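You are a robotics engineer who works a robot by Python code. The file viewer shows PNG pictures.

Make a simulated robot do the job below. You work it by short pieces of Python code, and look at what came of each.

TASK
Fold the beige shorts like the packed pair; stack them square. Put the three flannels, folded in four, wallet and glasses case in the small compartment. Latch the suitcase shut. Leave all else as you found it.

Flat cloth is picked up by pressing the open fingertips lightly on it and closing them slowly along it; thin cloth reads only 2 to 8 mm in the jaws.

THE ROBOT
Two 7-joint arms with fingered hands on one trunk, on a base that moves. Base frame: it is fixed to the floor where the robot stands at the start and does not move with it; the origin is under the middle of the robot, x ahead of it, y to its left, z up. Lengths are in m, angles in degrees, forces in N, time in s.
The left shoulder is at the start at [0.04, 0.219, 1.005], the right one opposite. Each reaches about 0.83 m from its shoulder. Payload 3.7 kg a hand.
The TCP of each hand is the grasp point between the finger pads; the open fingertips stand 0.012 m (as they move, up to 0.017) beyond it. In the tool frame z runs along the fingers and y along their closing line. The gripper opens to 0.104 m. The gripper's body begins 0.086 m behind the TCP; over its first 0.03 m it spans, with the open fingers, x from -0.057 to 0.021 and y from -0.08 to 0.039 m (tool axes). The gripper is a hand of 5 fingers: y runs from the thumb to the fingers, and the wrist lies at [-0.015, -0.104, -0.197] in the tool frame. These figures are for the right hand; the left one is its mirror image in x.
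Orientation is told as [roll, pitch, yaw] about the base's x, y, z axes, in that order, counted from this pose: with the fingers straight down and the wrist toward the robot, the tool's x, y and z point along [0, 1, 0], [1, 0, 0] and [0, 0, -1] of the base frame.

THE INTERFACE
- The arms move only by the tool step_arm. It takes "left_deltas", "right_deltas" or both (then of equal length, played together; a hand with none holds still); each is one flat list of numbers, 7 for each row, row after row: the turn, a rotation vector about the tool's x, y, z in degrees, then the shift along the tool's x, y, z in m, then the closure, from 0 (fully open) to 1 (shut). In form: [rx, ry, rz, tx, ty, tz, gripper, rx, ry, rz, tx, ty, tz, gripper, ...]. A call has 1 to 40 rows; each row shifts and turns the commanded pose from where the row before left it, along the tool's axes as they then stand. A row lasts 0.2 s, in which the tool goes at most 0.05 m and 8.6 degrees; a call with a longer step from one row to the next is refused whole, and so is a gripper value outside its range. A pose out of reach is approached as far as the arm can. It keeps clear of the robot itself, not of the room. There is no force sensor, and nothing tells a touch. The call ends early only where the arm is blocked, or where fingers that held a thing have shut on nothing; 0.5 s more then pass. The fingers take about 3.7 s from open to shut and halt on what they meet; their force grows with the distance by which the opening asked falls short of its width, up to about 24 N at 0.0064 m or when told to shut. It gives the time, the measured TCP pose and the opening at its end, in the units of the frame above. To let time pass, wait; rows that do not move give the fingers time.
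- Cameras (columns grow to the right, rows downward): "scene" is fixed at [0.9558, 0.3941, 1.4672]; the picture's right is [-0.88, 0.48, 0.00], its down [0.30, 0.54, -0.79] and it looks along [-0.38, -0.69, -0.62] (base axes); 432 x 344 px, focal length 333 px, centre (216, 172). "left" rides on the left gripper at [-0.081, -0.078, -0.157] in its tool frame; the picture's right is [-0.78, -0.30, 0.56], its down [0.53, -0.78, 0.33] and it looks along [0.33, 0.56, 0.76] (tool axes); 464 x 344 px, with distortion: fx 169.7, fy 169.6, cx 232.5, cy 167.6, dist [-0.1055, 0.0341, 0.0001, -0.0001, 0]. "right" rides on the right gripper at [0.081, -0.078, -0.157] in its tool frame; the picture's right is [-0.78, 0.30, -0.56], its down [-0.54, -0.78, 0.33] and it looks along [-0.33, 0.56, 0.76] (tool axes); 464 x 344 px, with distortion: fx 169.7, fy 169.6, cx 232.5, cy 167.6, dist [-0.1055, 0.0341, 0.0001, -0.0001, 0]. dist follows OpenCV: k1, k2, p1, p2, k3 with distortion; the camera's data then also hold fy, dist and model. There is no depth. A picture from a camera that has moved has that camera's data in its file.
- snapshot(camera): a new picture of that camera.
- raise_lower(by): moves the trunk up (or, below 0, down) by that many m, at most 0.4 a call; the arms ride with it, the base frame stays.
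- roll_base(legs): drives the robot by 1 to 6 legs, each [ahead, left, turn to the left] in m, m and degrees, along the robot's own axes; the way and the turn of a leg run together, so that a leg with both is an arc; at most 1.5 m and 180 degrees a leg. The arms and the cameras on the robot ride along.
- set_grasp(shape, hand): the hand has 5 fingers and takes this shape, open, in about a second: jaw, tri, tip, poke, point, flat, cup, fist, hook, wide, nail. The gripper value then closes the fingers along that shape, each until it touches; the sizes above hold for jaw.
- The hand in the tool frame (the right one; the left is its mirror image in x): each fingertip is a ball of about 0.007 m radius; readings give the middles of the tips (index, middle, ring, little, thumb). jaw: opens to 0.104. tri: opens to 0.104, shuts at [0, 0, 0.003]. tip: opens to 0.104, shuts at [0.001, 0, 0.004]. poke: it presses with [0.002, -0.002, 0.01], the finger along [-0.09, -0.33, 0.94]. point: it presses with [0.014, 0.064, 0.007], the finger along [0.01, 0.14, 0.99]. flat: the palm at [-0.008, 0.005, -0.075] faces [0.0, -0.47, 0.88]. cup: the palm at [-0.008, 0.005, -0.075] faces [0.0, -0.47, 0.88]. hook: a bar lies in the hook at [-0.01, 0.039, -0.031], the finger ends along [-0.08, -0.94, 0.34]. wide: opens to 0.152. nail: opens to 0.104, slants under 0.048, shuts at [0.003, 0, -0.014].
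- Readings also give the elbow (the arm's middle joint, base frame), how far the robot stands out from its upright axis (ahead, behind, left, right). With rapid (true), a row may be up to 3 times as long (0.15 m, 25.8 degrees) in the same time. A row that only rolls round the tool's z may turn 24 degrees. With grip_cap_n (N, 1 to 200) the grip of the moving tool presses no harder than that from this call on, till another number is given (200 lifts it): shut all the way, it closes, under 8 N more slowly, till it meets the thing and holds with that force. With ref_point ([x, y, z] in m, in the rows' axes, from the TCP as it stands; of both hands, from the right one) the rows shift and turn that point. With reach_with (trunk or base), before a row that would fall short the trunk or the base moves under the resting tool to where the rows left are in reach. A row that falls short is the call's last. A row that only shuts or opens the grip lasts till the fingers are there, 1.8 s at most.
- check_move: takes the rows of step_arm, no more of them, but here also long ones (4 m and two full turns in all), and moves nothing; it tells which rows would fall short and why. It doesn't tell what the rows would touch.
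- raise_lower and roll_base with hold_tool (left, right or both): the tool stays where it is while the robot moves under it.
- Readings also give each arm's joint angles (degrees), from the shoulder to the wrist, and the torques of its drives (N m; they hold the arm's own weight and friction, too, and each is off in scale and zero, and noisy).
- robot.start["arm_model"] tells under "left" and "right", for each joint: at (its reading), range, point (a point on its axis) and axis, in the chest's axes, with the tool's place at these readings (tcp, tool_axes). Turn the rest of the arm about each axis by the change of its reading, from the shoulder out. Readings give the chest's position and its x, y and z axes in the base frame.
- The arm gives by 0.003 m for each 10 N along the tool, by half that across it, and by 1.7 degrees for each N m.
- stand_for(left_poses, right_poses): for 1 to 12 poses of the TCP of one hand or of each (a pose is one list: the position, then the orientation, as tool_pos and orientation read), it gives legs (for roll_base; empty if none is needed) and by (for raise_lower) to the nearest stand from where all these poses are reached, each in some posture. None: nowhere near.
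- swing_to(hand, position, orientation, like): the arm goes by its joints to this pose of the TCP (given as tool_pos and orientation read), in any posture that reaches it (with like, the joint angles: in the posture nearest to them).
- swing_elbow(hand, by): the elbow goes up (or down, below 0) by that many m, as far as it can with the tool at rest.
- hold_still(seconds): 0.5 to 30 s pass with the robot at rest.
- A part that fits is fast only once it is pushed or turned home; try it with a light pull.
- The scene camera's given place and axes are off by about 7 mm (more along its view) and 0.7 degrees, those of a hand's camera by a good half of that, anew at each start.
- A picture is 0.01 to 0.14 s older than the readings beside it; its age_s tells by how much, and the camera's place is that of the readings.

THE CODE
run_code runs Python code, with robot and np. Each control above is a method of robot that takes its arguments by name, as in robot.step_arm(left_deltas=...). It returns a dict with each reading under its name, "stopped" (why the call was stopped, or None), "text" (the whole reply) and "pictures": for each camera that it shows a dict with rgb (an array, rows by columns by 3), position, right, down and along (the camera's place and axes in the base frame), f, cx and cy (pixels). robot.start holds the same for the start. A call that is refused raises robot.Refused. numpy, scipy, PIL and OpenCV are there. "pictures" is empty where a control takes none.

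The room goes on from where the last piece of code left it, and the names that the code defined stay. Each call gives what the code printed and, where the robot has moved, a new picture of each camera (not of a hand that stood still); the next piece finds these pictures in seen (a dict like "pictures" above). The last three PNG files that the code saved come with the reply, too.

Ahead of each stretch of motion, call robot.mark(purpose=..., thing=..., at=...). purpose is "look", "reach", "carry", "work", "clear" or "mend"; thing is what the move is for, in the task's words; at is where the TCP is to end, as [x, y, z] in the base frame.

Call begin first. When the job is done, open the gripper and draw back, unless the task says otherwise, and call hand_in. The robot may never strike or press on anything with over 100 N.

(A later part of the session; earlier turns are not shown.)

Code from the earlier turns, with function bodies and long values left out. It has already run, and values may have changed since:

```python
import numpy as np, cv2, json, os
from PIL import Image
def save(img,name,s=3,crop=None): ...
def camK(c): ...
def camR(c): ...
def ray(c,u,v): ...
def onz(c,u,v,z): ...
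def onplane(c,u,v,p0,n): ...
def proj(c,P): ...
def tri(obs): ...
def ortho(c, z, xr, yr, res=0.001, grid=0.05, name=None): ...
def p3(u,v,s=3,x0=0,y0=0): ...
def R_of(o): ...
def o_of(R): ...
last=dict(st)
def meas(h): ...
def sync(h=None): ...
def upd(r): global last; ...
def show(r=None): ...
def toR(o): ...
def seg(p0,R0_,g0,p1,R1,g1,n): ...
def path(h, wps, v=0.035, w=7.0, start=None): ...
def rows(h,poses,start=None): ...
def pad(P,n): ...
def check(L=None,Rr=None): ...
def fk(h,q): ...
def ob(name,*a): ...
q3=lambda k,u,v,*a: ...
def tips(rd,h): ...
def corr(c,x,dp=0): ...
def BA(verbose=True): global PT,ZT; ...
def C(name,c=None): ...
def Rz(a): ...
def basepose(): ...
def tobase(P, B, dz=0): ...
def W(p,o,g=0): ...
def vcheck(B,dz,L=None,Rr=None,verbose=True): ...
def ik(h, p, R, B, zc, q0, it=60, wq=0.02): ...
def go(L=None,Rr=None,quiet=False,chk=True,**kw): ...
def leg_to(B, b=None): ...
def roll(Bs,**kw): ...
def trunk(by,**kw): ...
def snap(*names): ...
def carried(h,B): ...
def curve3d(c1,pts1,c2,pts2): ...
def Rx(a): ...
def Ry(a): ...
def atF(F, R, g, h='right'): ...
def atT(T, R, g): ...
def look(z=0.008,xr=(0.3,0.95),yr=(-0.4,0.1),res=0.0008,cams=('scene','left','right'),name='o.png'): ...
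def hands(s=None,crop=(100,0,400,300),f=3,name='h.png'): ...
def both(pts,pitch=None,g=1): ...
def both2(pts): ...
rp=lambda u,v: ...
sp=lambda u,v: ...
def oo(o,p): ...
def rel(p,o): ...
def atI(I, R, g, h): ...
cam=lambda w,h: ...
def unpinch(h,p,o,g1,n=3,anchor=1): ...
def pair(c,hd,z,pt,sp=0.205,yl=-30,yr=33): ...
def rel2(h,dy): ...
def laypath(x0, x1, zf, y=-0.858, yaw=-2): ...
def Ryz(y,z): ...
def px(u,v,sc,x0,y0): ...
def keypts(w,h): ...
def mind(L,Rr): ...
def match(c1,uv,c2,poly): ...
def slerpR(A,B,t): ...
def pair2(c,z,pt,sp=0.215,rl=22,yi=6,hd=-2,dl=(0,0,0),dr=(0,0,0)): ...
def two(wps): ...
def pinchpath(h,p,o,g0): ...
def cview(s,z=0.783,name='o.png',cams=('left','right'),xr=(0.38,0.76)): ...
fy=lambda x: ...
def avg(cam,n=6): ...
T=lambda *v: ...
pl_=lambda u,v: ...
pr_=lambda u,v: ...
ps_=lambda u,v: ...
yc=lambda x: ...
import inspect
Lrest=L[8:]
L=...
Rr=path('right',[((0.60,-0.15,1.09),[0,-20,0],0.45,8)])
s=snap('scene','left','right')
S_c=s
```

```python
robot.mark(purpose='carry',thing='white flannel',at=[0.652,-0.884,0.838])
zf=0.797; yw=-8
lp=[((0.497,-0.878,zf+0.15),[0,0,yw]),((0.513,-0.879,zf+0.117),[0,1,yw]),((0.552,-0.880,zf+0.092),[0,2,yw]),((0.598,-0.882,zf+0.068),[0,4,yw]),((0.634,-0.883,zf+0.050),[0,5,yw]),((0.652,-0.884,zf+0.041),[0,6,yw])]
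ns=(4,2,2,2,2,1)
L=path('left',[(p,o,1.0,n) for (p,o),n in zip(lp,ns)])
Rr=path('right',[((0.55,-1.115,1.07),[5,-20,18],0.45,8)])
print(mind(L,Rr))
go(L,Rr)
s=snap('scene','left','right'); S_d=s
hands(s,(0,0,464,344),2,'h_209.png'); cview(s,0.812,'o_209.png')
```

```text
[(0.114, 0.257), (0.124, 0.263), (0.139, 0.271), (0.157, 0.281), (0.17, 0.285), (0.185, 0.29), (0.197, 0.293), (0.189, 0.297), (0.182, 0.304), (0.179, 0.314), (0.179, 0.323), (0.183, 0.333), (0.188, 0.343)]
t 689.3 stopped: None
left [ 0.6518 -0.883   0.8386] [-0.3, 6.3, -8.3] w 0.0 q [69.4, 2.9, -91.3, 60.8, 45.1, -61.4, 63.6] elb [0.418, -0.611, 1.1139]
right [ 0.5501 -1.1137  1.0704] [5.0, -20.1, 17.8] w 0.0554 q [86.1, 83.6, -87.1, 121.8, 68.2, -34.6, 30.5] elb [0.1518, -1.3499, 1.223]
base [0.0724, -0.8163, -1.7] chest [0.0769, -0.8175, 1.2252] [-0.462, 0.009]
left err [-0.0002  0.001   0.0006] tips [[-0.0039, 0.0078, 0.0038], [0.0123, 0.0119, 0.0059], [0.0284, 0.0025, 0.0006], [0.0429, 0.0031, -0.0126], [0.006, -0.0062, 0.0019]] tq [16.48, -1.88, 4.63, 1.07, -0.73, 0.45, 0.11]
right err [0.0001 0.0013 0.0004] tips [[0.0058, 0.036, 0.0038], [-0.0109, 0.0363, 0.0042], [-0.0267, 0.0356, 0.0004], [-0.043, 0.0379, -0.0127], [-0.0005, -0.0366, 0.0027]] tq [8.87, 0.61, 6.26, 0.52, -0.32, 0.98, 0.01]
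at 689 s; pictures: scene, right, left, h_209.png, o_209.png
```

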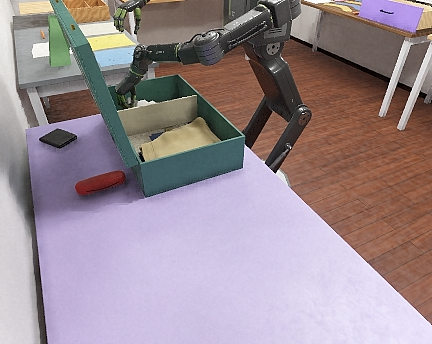

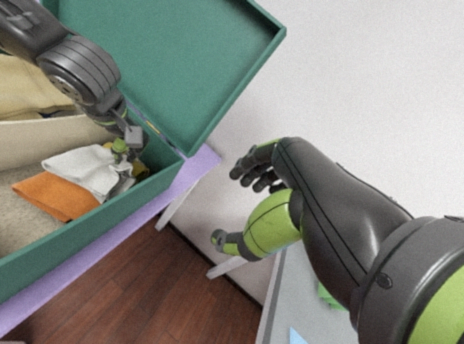

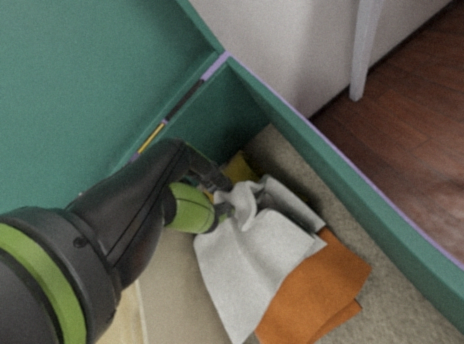

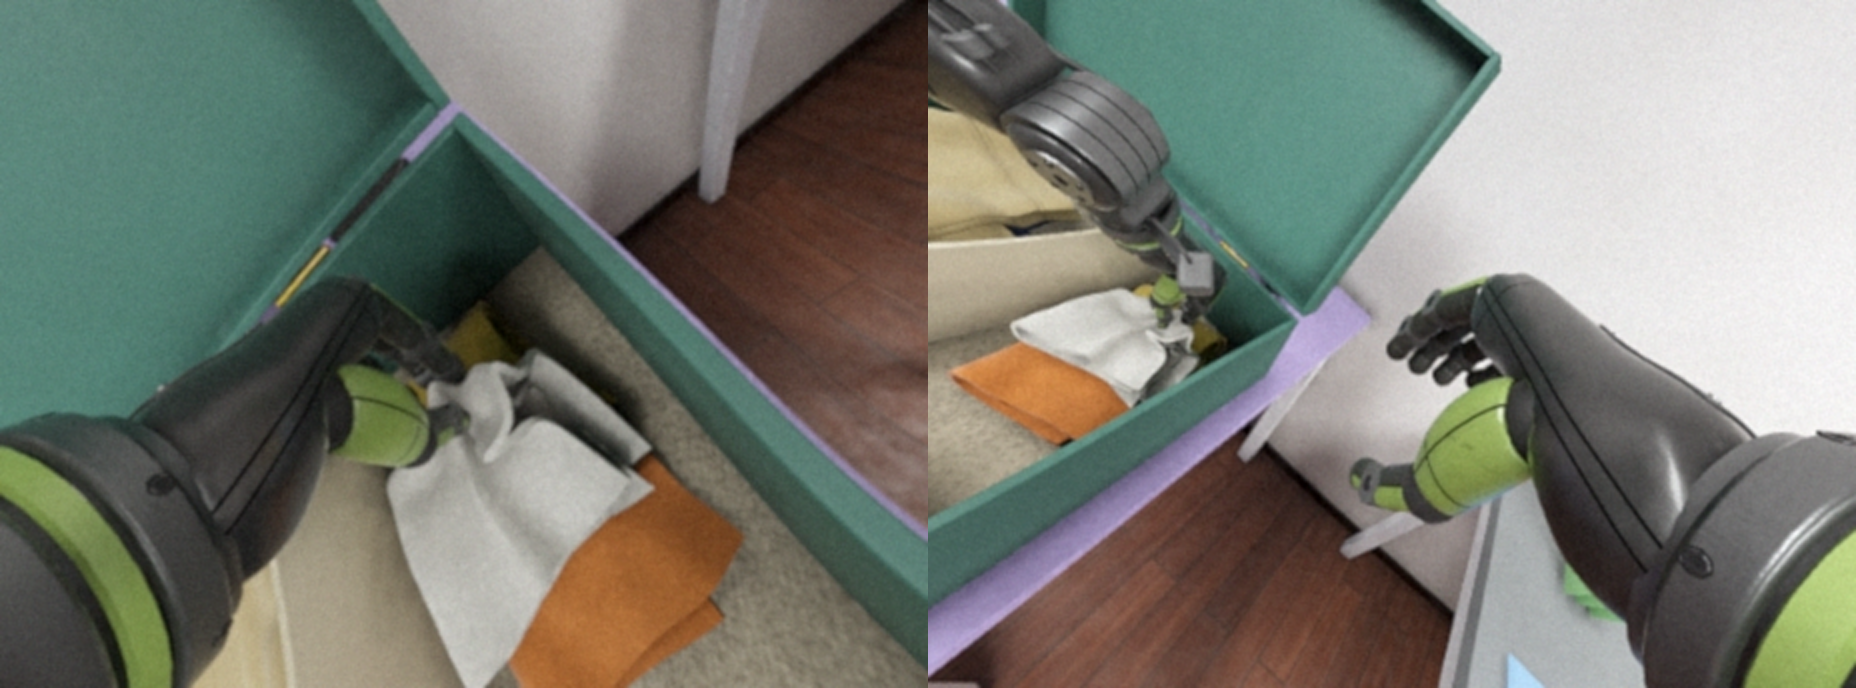

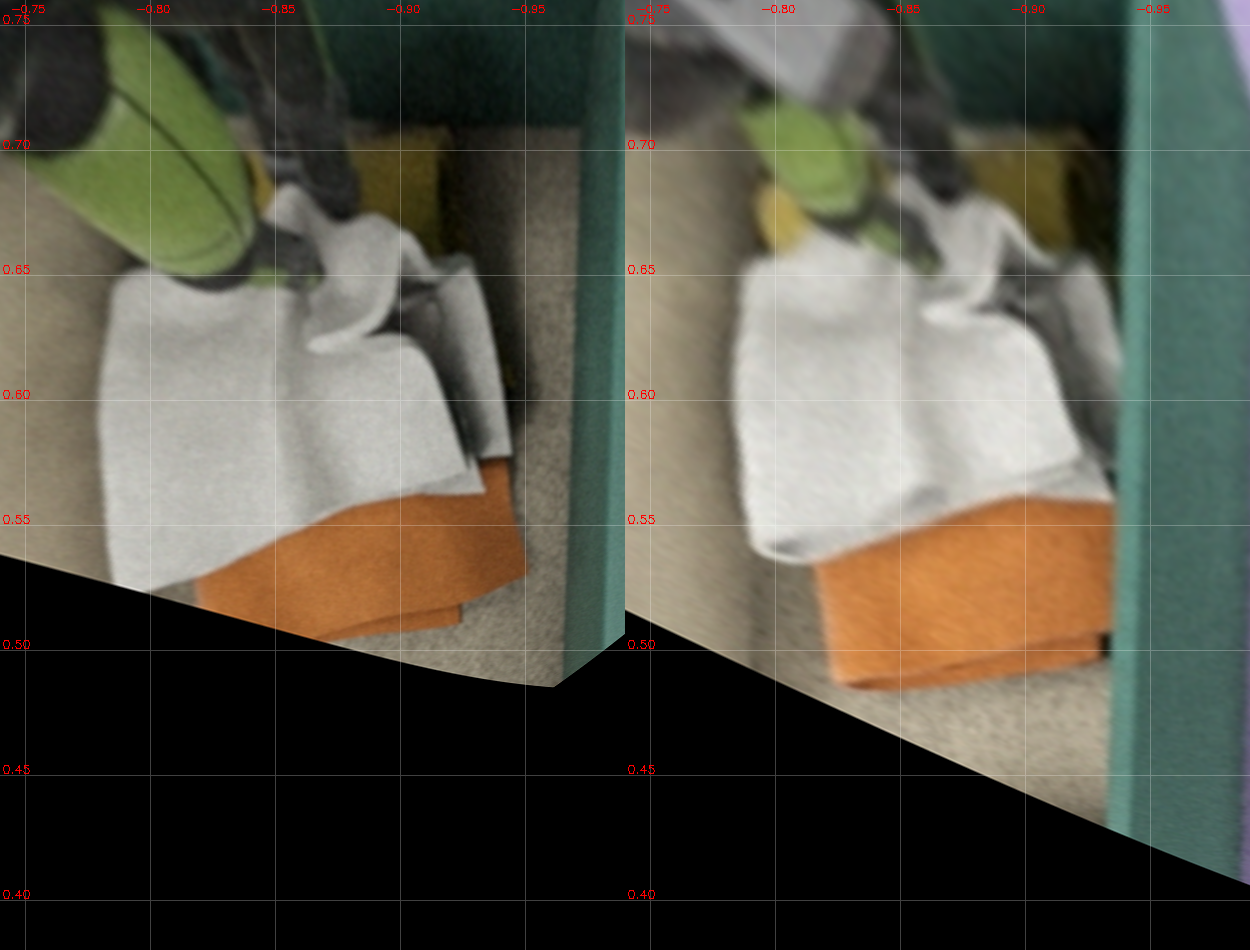

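```python
robot.mark(purpose='clear',thing='white flannel',at=[0.62,-0.87,0.97])
L=path('left',[((0.657,-0.884,0.838),[0,6,-8],0.88,2),((0.667,-0.885,0.839),[0,6,-8],0.74,2),((0.676,-0.886,0.842),[0,6,-8],0.62,2),((0.678,-0.886,0.87),[0,6,-8],0.62,2),((0.665,-0.88,0.92),[0,4,-8],0.62,2),((0.62,-0.86,0.97),[0,0,-8],0.62,2)])
go(L)
s=snap('scene','left','right'); S_e=s
hands(s,(0,0,464,344),2,'h_210.png'); cview(s,0.815,'o_210.png')
```

```text
t 692.4 stopped: None
left [ 0.6197 -0.8594  0.9698] [-0.2, 0.1, -7.9] w 0.0396 q [81.1, 14.7, -88.7, 90.0, 46.1, -76.7, 73.9] elb [0.4309, -0.5459, 1.1771]
right [ 0.5508 -1.1144  1.07  ] [5.1, -20.1, 17.8] w 0.0554 q [86.2, 83.6, -87.0, 121.7, 68.7, -34.7, 30.1] elb [0.152, -1.3502, 1.222]
base [0.0724, -0.8163, -1.7] chest [0.0772, -0.8175, 1.2238] [-0.462, 0.009]
left err [-0.0003  0.0006 -0.0002] tips [[-0.0049, 0.0267, 0.0042], [0.0107, 0.0272, 0.0049], [0.0268, 0.027, 0.0001], [0.0434, 0.0292, -0.0125], [0.0001, -0.0282, 0.003]] tq [16.41, -0.71, 6.47, 0.75, -0.7, 0.27, 0.03]
at 692 s; pictures: scene, left, h_210.png, o_210.png
```

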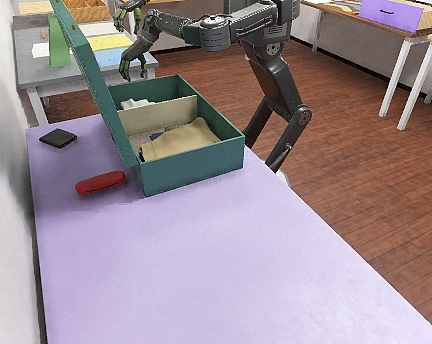

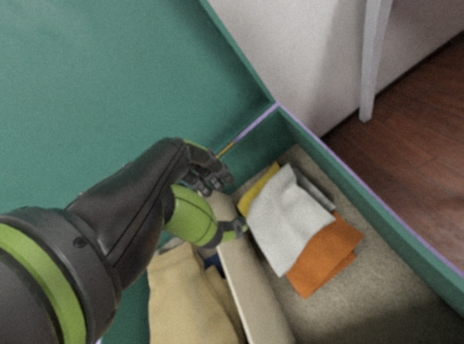

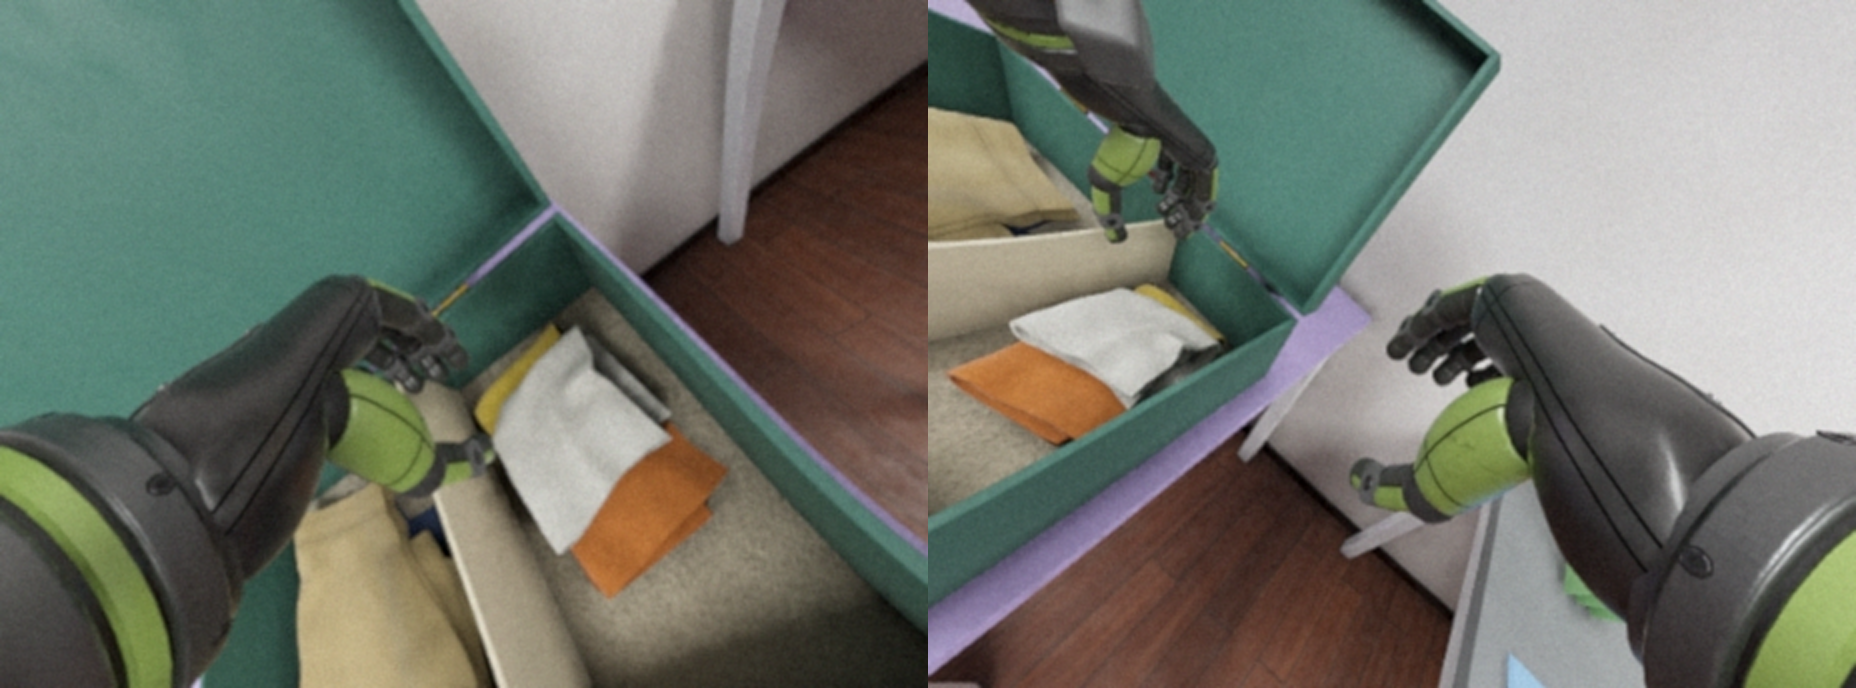

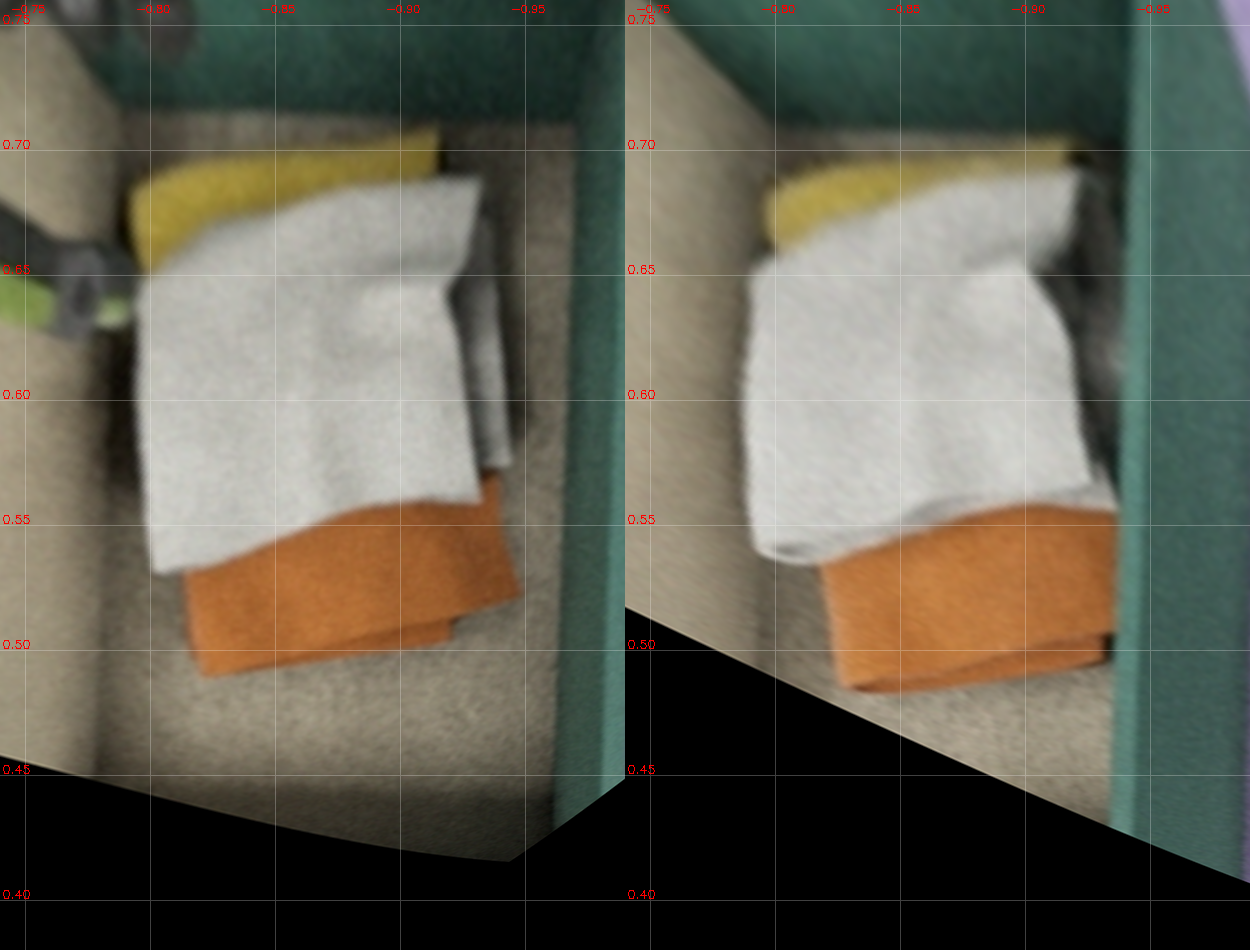

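```python
aL=avg('left',8); aR=avg('right',8); aS=avg('scene',8)
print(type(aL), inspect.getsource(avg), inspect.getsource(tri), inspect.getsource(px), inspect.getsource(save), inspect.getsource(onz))
def getrgb(a): return a['rgb'] if isinstance(a,dict) else a
A=cv2.resize(getrgb(aL)[150:310,220:380],None,fx=6,fy=6,interpolation=cv2.INTER_CUBIC)
B=cv2.resize(getrgb(aR)[110:270,0:160],None,fx=6,fy=6,interpolation=cv2.INTER_CUBIC)
Image.fromarray(np.hstack([A,B])).save('z_211.png')
save(getrgb(aS),'sc_211.png',10,(20,80,170,210))
```

```text
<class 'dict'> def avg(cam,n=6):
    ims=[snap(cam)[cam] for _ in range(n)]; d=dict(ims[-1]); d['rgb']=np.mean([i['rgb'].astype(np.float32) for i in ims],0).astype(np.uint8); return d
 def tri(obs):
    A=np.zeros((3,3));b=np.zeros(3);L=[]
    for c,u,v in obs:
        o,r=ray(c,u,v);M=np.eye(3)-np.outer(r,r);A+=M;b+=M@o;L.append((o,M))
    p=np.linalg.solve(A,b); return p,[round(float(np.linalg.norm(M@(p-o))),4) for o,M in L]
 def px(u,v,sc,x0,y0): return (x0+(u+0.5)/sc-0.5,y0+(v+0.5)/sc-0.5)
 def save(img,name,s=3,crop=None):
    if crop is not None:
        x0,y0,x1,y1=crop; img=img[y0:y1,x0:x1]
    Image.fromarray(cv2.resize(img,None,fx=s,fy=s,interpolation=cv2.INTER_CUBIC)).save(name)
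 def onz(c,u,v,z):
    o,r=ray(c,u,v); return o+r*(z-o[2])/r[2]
at 692 s; pictures: z_211.png, sc_211.png
```

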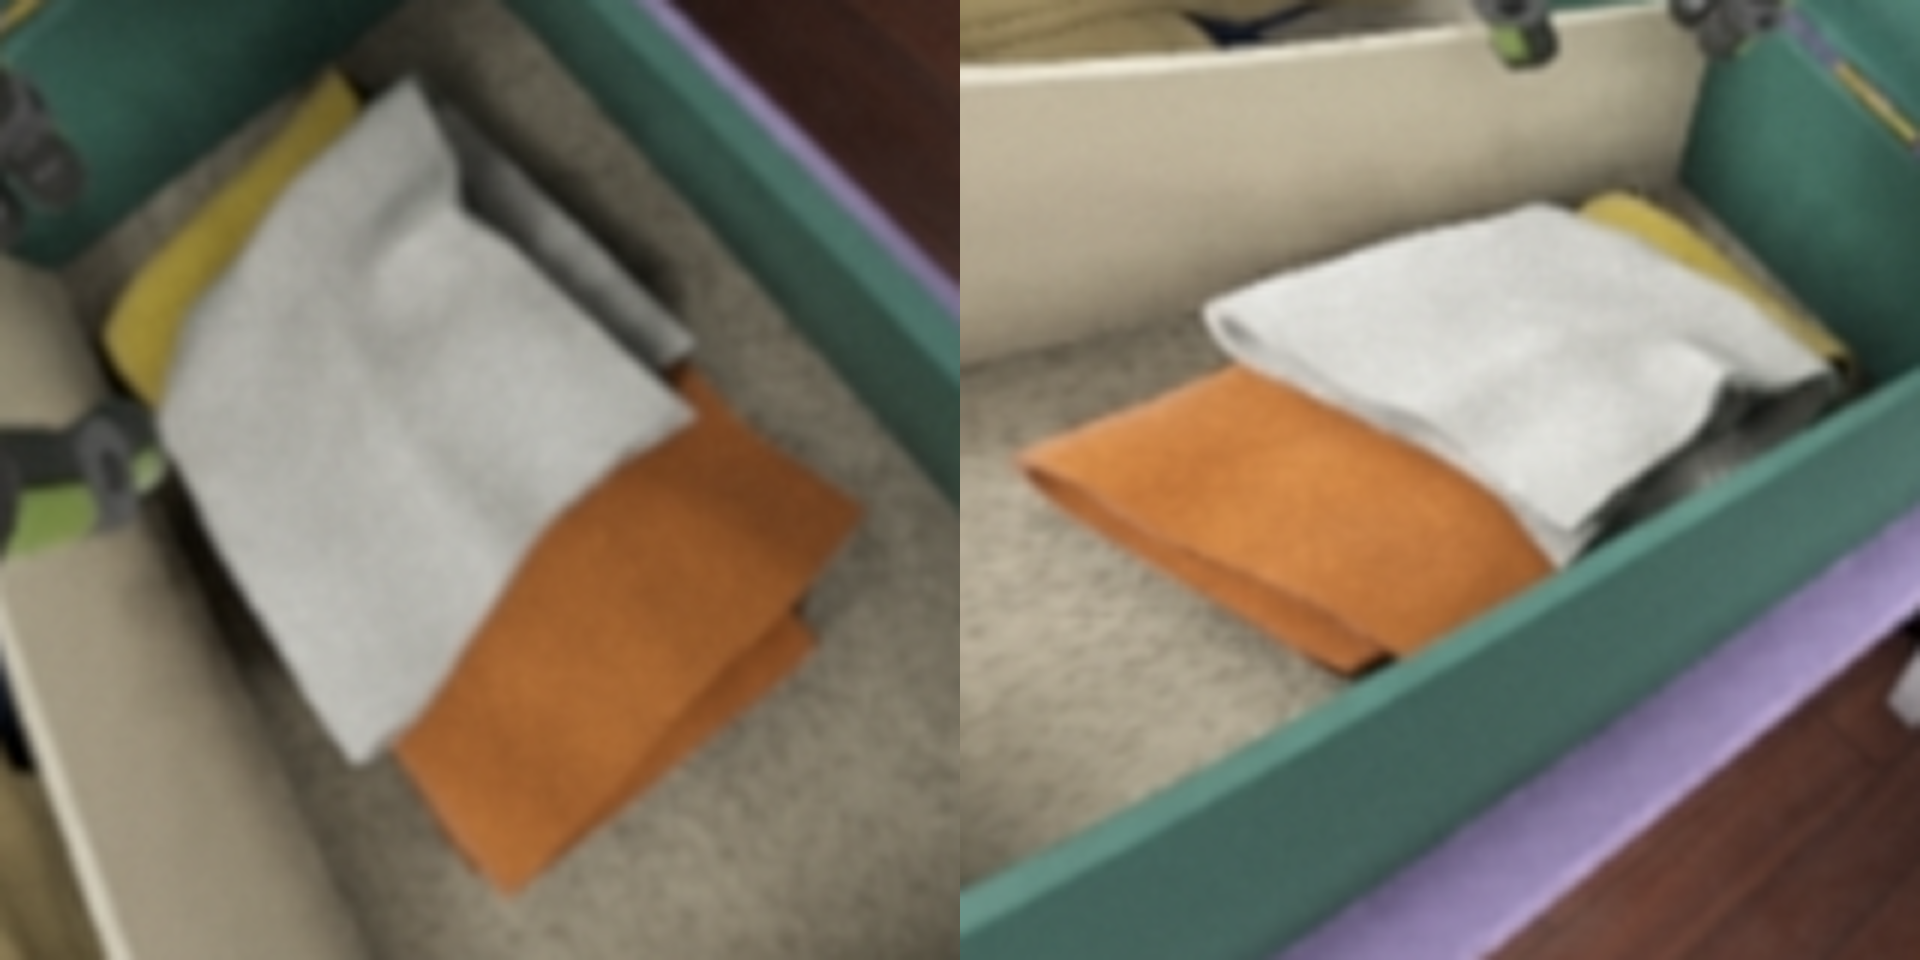

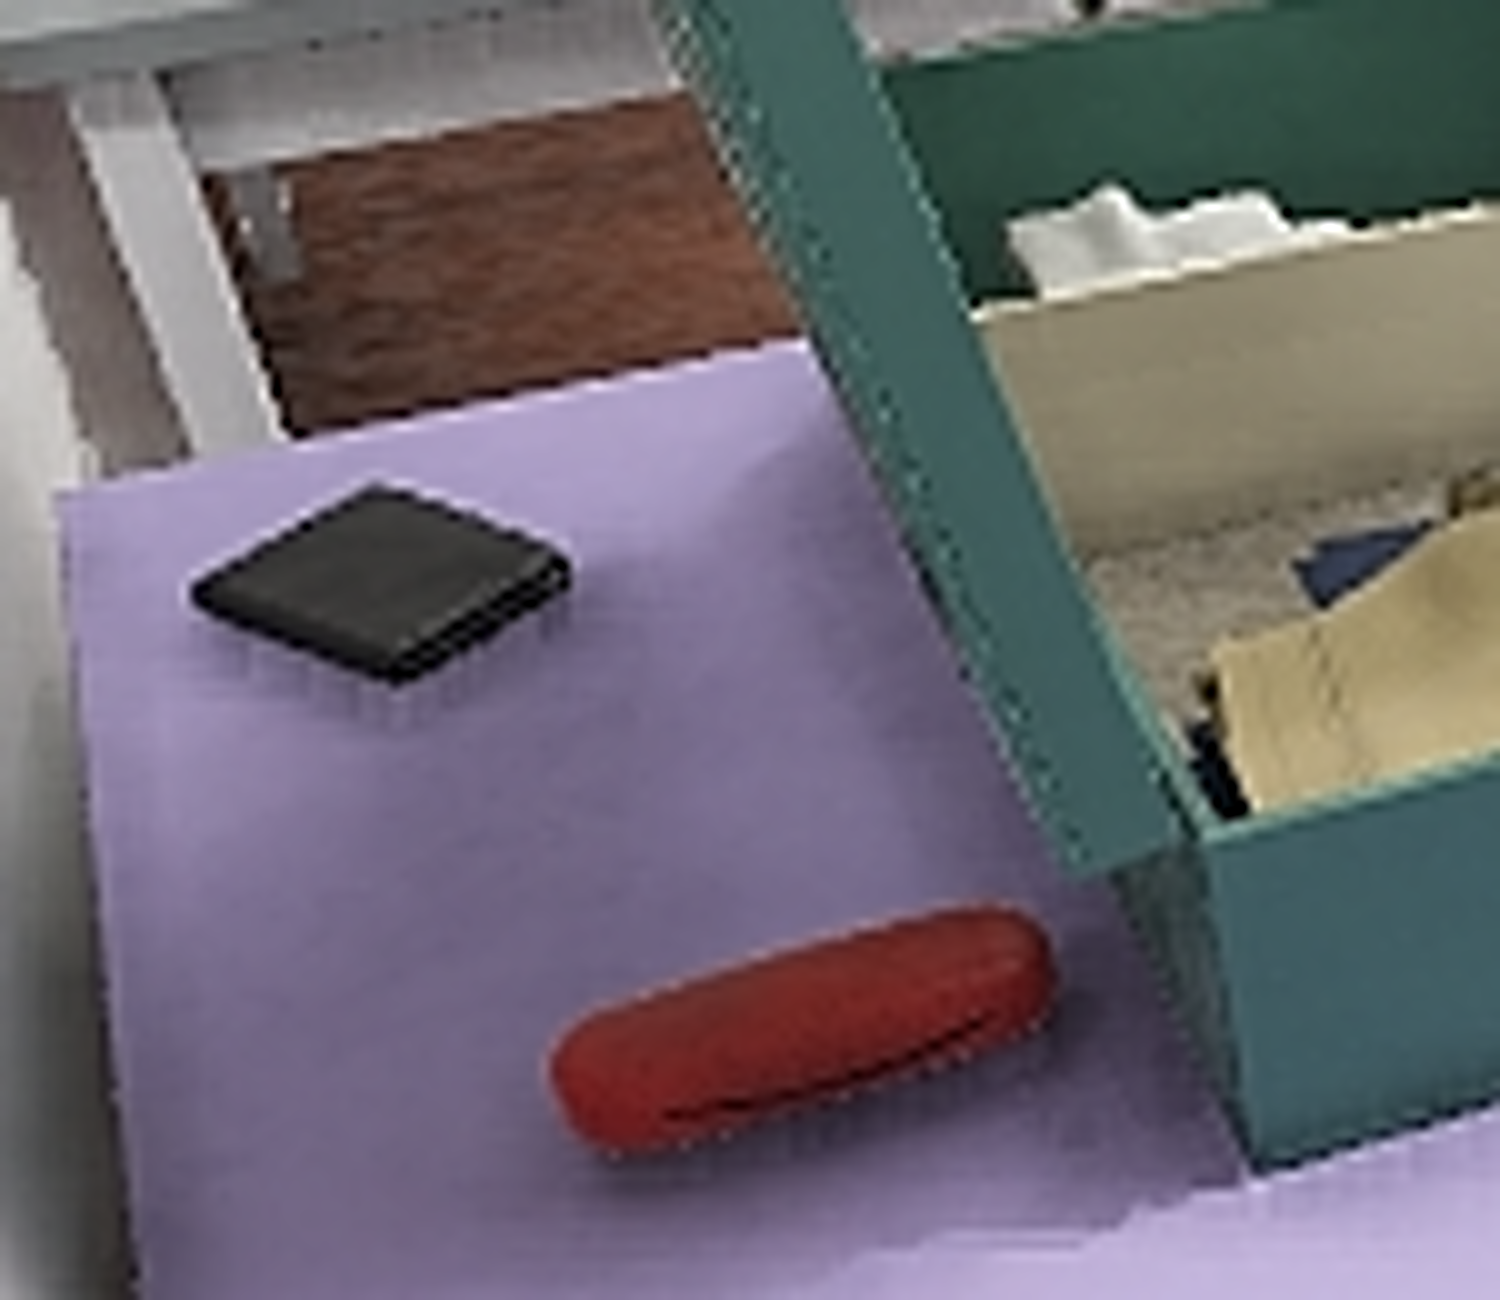

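```python
cS=C('scene',aS); cL=C('left',aL); cR=C('right',aR)
P=lambda u,v:px(u,v,10,20,80)
for z in (0.780,0.785):
    q=np.array([onz(cS,*P(*uv),z) for uv in [(188,585),(378,480),(572,550),(400,660)]])
    print(z,q[:,:2].round(4).tolist(),'centre',q.mean(0)[:2],'sides',[np.linalg.norm(q[i]-q[(i+1)%4]).round(3) for i in range(4)],'dirs',[np.degrees(np.arctan2(*(q[(i+1)%4]-q[i])[[1,0]])).round(1) for i in range(4)])
print('bottom',[onz(cS,*P(*uv),0.7645).round(4) for uv in [(192,610),(395,690),(572,585)]])
print('table corner',onz(cS,*P(55,495),0.7645),onz(cS,*P(805,340),0.7645),onz(cS,*P(140,1290),0.7645))
print('case bottom BL',onz(cS,*P(1250,1178),0.7645),'top BL',onz(cS,*P(1207,838),0.896))
Image.fromarray(np.hstack([ortho(cS,z,(0.72,1.12),(-1.04,-0.36),0.0006) for z in (0.783,)])).save('o_212.png')
# heights of white flannel
PL=lambda u,v:px(u,v,6,220,150); PR=lambda u,v:px(u-960,v,6,0,110)
for a,b in [((412,78),(1832,372)),((465,208),(1722,370)),((697,413),(1562,568)),((358,766),(1208,335)),((510,897),(1018,462)),((820,645),(1350,678))]:
    print(tri([(cL,*PL(*a)),(cR,*PR(*b))]))
```

```text
0.78 [[1.0116, -0.8846], [0.9357, -0.9343], [0.8779, -0.8436], [0.9489, -0.7929]] centre [ 0.9435 -0.8638] sides [np.float64(0.091), np.float64(0.108), np.float64(0.087), np.float64(0.111)] dirs [np.float64(-146.7), np.float64(122.5), np.float64(35.5), np.float64(-55.7)]
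0.785 [[1.0111, -0.8753], [0.9359, -0.9247], [0.8784, -0.8346], [0.9489, -0.7843]] centre [ 0.9436 -0.8547] sides [np.float64(0.09), np.float64(0.107), np.float64(0.087), np.float64(0.11)] dirs [np.float64(-146.7), np.float64(122.5), np.float64(35.5), np.float64(-55.7)]
bottom [array([ 1.0137, -0.8932,  0.7645]), array([ 0.9537, -0.799 ,  0.7645]), array([ 0.8813, -0.8445,  0.7645])]
table corner [ 1.0522 -1.0114  0.7645] [ 0.7519 -1.0058  0.7645] [ 1.0712 -0.4976  0.7645]
case bottom BL [ 0.7633 -0.3901  0.7645] top BL [ 0.7606 -0.3891  0.896 ]
(array([ 0.6765, -0.9321,  0.8353]), [0.0004, 0.0004])
(array([ 0.6256, -0.9208,  0.8599]), [0.0001, 0.0001])
(array([ 0.5605, -0.9327,  0.8042]), [0.0001, 0.0001])
(array([ 0.532 , -0.805 ,  0.8183]), [0.002, 0.002])
(array([ 0.4872, -0.8167,  0.7987]), [0.0007, 0.0007])
(array([ 0.5016, -0.9198,  0.7848]), [0.0011, 0.0011])
at 692 s; pictures: o_212.png
```

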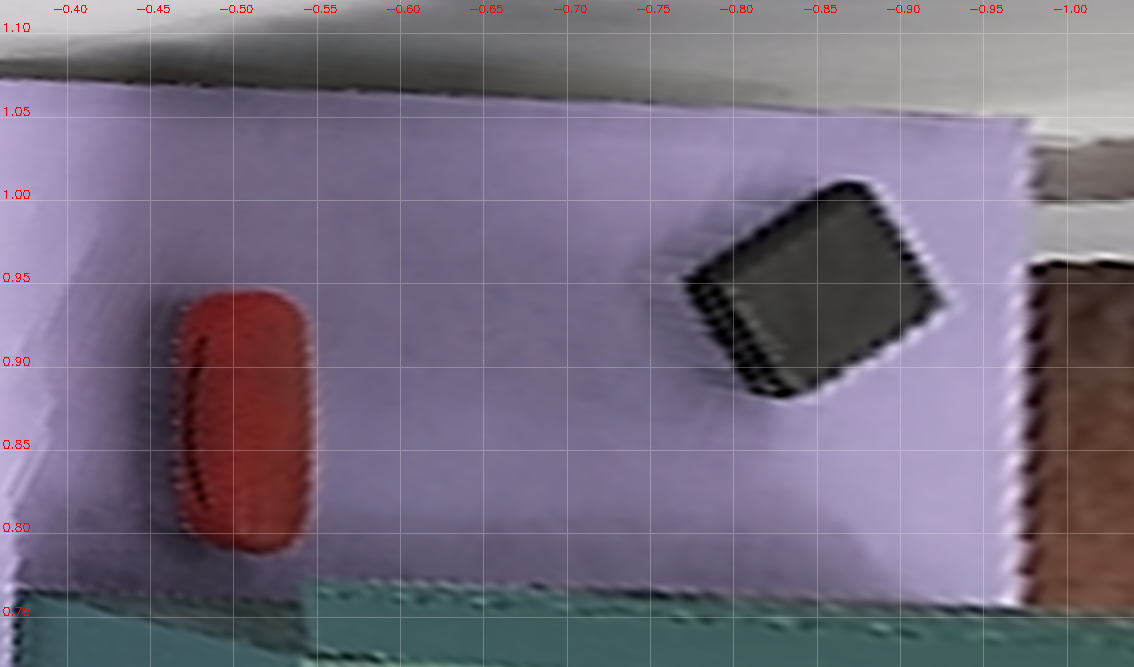

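```python
print(last['text'][:2500])
save(getrgb(aS),'sc_213.png',7,(0,0,260,130))
hands(S_c,(0,0,464,344),2,'h_213.png')
```

```text
t: 692.4
left_tool_pos: [0.6197, -0.8594, 0.9698]
left_orientation: [-0.2, 0.1, -7.9]
left_gripper_width: 0.0396
left_shape: jaw
left_fingertips: [[-0.0049, 0.0267, 0.0042], [0.0107, 0.0272, 0.0049], [0.0268, 0.027, 0.0001], [0.0434, 0.0292, -0.0125], [0.0001, -0.0282, 0.003]]
left_joint angles: [81.1, 14.7, -88.7, 90.0, 46.1, -76.7, 73.9]
left_joint torques: [16.41, -0.71, 6.47, 0.75, -0.7, 0.27, 0.03]
left_elbow: [0.4309, -0.5459, 1.1771]
right_tool_pos: [0.5508, -1.1144, 1.07]
right_orientation: [5.1, -20.1, 17.8]
right_gripper_width: 0.0554
right_shape: jaw
right_fingertips: [[0.0058, 0.036, 0.0038], [-0.0109, 0.0363, 0.0042], [-0.0267, 0.0356, 0.0004], [-0.043, 0.0379, -0.0127], [-0.0005, -0.0366, 0.0027]]
right_joint angles: [86.2, 83.6, -87.0, 121.7, 68.7, -34.7, 30.1]
right_joint torques: [8.02, 0.29, 5.96, 0.85, -0.41, 0.91, 0.07]
right_elbow: [0.152, -1.3502, 1.222]
left joints allow a turn about the tool's z of: [120.0, -90.0]
trunk travel left (down, up): [-0.462, 0.009]
robot x, y, heading: [0.0724, -0.8163, -1.7]
stands out: [0.61, 0.3, 0.34, 0.6]
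chest position: [0.0772, -0.8175, 1.2238]
chest axes: [[0.9995, -0.0324, -0.0027], [0.0324, 0.9995, 0.0019], [0.0026, -0.002, 1.0]]
at 692 s; pictures: sc_213.png, h_213.png
```

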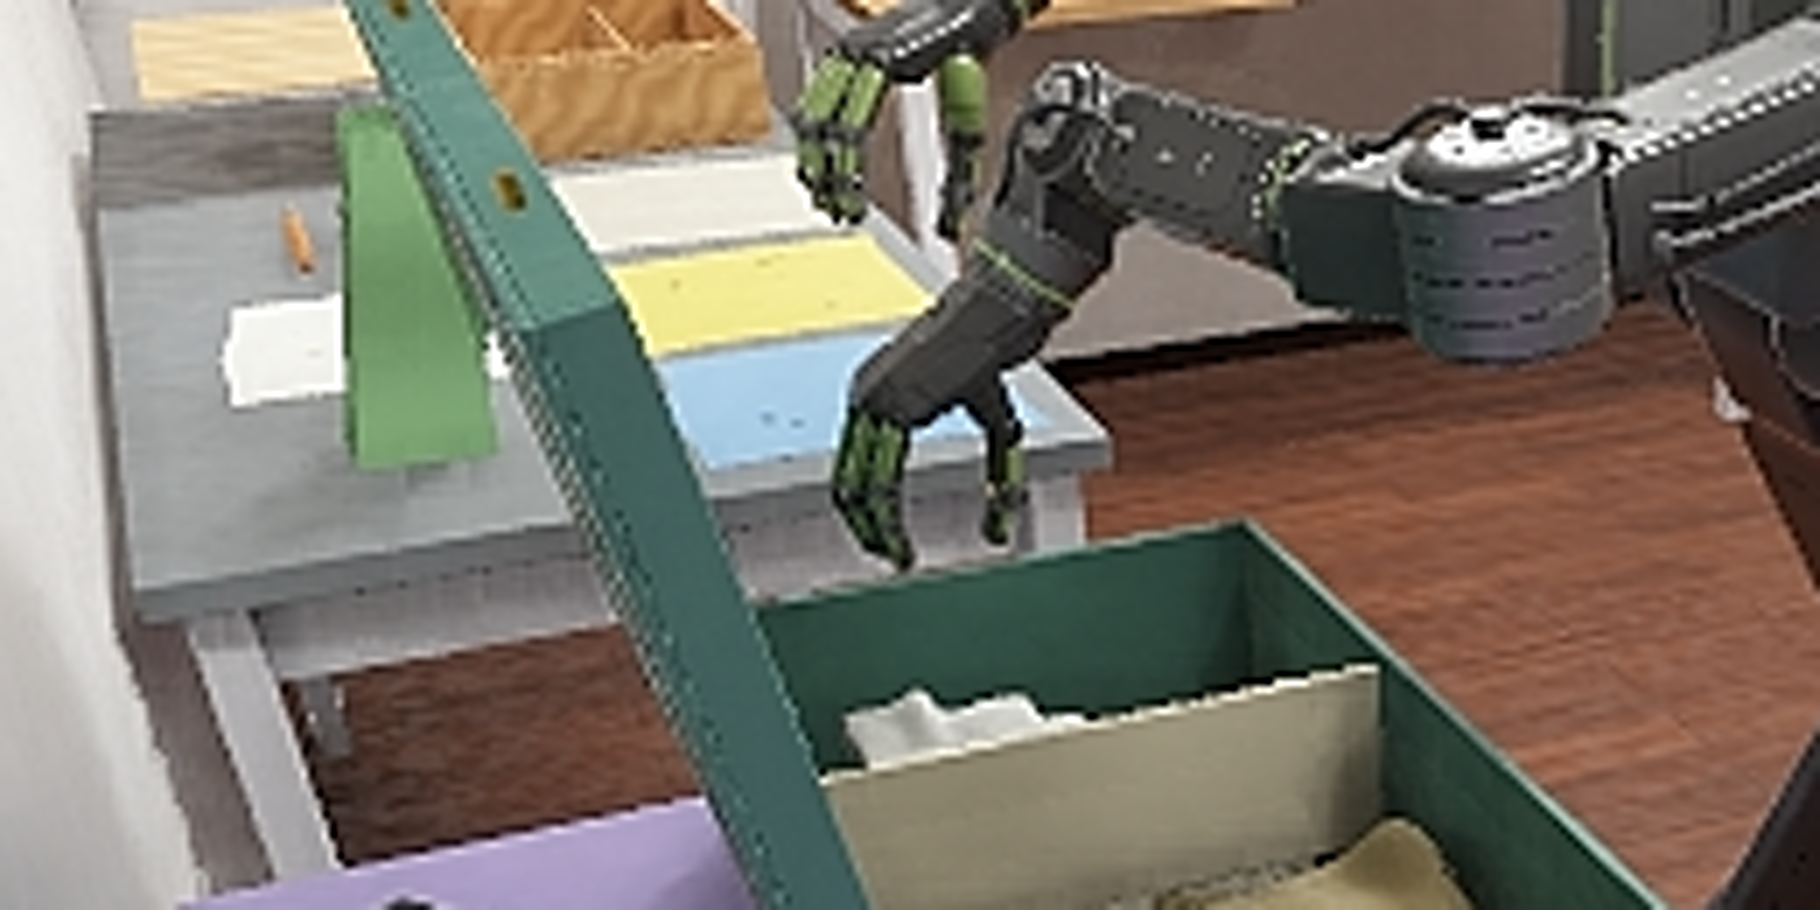

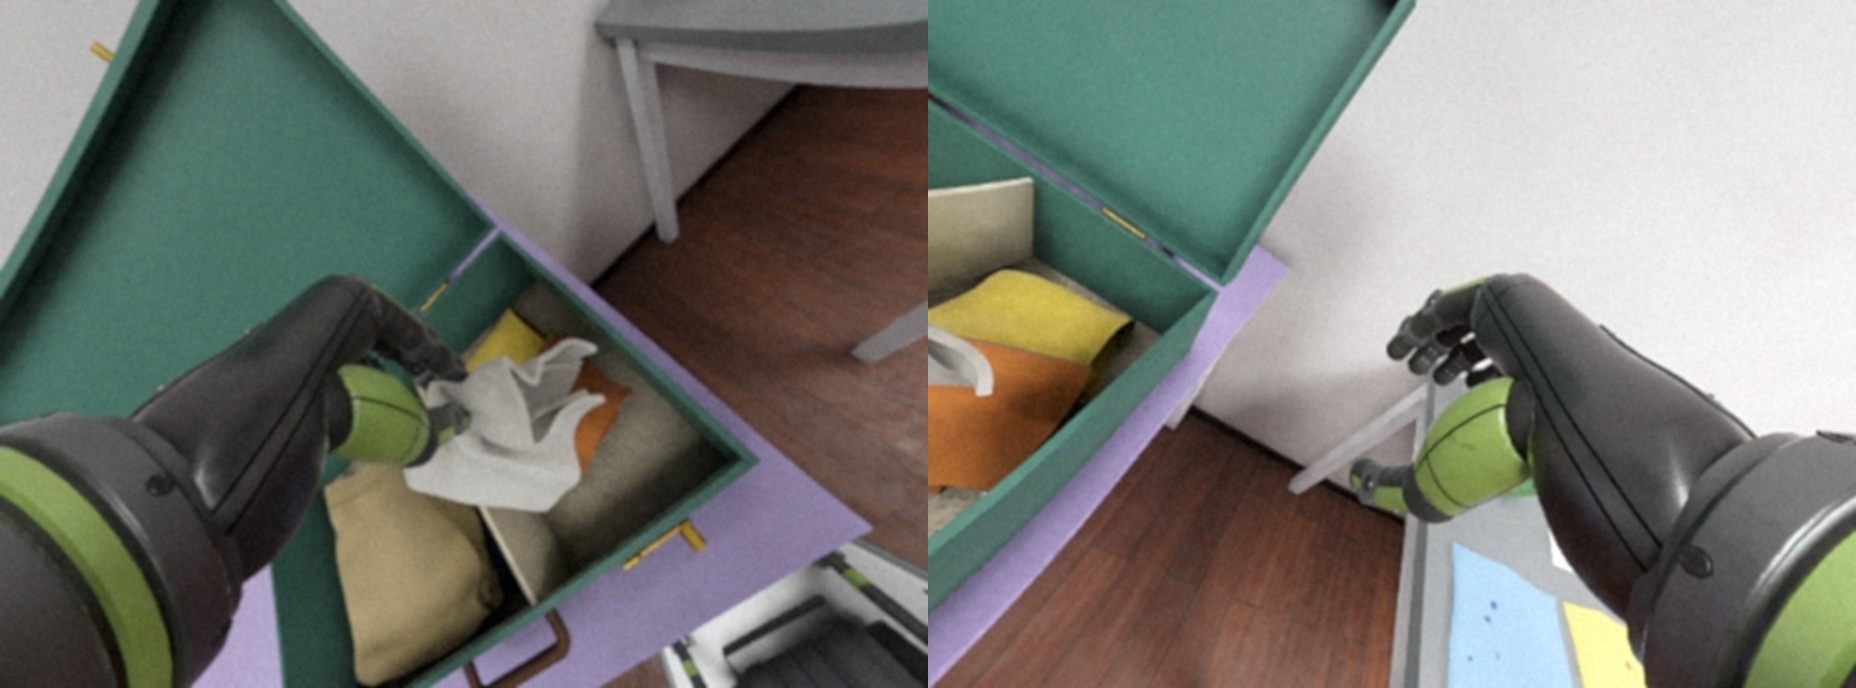

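```python
cLc=C('left',S_c['left']); cRc=C('right',S_c['right'])
H=lambda u,v:px(u if u<928 else u-928,v,2,0,0)
PS=lambda u,v:px(u,v,7,0,0)
print('grey back corner',tri([(cLc,*H(595,22)),(cS,*PS(133,590))]))
print('grey back leg foot',onz(cLc,*H(668,240),0),onz(cRc,*H(1297,488),0))
print('grey front leg foot',onz(cLc,*H(860,355),0))
for z in (0.72,0.75,0.78): print(z,onz(cS,*PS(1110,437),z),onz(cS,*PS(133,590),z))
print('table FR corner',onz(cLc,*H(872,527),0.7645),'BR',onz(cRc,*H(1290,265),0.7645),'leg',onz(cRc,*H(1172,425),0))
print('wall foot',onz(cRc,*H(1190,410),0),onz(cRc,*H(1400,520),0),onz(cLc,*H(590,288),0),onz(cLc,*H(795,92),0))
# lid right top corner
cRe=C('right',S_e['right'])
print('lid hinge right',onz(cRe,*H(1305,315),0.896),onz(cLc,*H(500,232),0.896))
print('lid top right inner',tri([(cRe,*H(1498,55)),(cRc,*H(1416,3))]))
print('lid top left',[onz(cS,*PS(*uv),1.245) for uv in [(622,300),(530,332)]])
am=robot.start['arm_model']['right']; print(am)
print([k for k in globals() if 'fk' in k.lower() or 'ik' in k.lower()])
```

```text
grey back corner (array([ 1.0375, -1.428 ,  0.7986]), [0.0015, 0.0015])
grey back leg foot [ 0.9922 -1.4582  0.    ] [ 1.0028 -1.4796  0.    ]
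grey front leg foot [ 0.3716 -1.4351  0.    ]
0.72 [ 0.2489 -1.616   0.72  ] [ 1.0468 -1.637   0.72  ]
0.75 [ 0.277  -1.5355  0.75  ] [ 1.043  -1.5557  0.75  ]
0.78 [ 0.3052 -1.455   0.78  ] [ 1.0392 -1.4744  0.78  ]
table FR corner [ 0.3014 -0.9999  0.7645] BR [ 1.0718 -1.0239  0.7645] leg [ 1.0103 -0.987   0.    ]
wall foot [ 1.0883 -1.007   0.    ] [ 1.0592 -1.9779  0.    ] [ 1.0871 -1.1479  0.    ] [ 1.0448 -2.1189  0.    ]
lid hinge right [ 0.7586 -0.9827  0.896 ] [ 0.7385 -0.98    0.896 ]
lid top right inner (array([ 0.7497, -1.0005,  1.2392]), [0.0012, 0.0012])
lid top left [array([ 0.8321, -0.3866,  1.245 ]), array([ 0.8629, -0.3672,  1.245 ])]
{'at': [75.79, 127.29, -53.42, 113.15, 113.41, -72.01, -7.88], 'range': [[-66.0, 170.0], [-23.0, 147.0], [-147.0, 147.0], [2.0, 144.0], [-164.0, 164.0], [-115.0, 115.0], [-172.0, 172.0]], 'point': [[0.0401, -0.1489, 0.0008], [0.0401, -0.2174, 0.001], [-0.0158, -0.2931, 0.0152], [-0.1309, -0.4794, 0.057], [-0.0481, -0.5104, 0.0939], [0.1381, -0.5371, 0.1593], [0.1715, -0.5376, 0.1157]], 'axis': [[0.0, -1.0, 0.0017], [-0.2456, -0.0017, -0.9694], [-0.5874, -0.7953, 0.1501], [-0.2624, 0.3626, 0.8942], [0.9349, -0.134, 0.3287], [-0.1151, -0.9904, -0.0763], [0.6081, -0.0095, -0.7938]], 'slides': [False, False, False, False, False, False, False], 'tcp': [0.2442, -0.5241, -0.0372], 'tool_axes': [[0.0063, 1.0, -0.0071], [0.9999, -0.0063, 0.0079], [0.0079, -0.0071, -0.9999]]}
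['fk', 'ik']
at 692 s; pictures: none, as the robot has not moved
```

```python
print(robot.start['stands out'], robot.start['chest position'], robot.start['robot x, y, heading'])
Image.fromarray(np.hstack([ortho(cLc,z,(-0.1,0.5),(-1.25,-0.5),0.0012) for z in (0.10,0.18,0.26)])).save('o_214.png')
for k in ('left','right','scene'):
    pass
Image.fromarray(np.hstack([cv2.resize(robot.start['pictures'][k]['rgb'],None,fx=1.4,fy=1.4) for k in ('left','right','scene')])).save('st_214.png')
```

```text
[0.57, 0.42, 0.4, 0.59] [-0.0002, -0.0016, 1.0044] [0.0003, -0.0053, -0.0]
at 692 s; pictures: o_214.png, st_214.png
```

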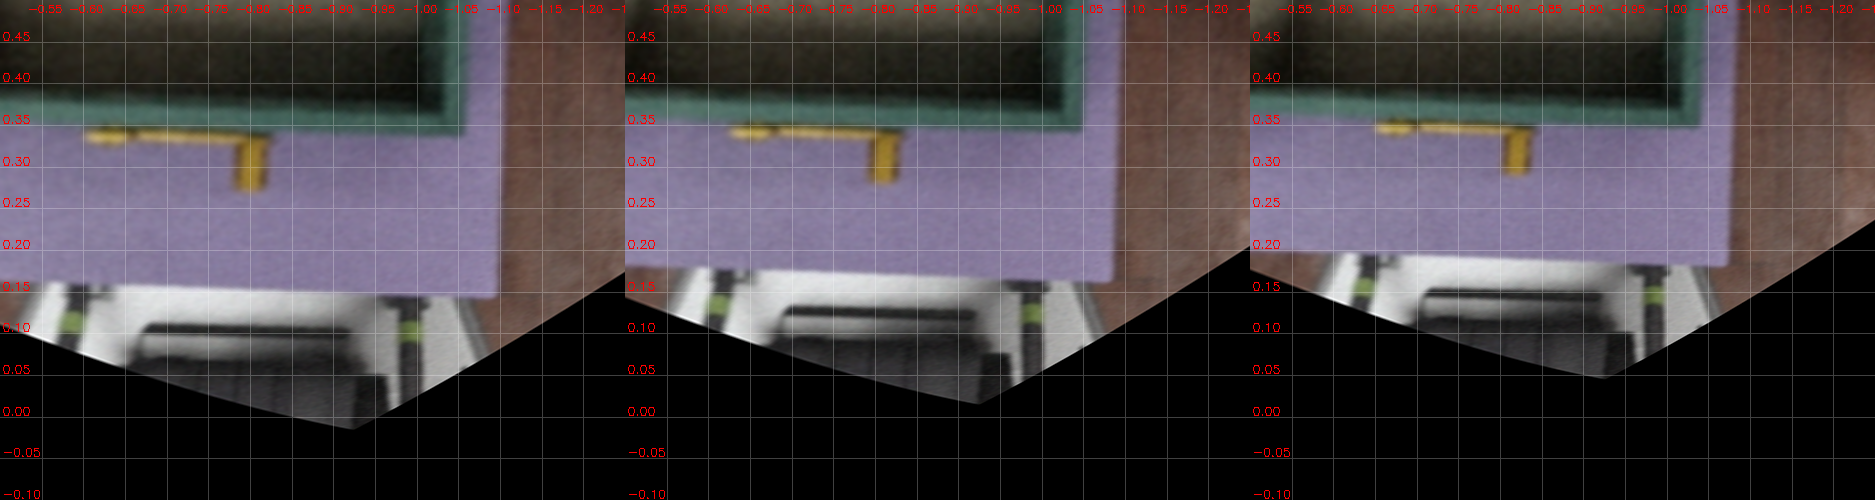

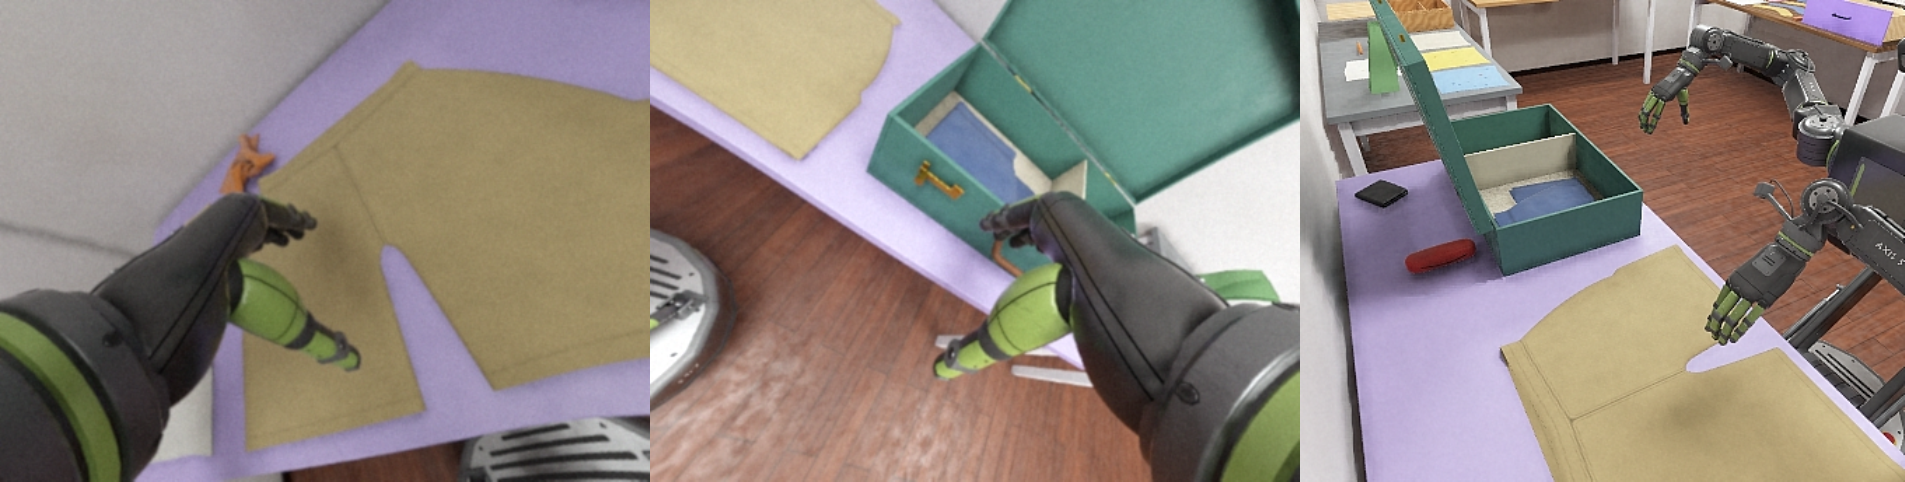

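```python
c0R=C('right',robot.start['pictures']['right']); c0L=C('left',robot.start['pictures']['left'])
Image.fromarray(np.hstack([ortho(c0R,z,(-0.4,0.4),(-0.45,0.2),0.001) for z in (0.05,0.15)]+[ortho(c0L,0.15,(-0.4,0.4),(-0.3,0.35),0.001)])).save('o_215.png')
save(robot.start['pictures']['right']['rgb'],'z_215.png',5,(150,80,400,300))
```

```text
at 692 s; pictures: o_215.png, z_215.png
```

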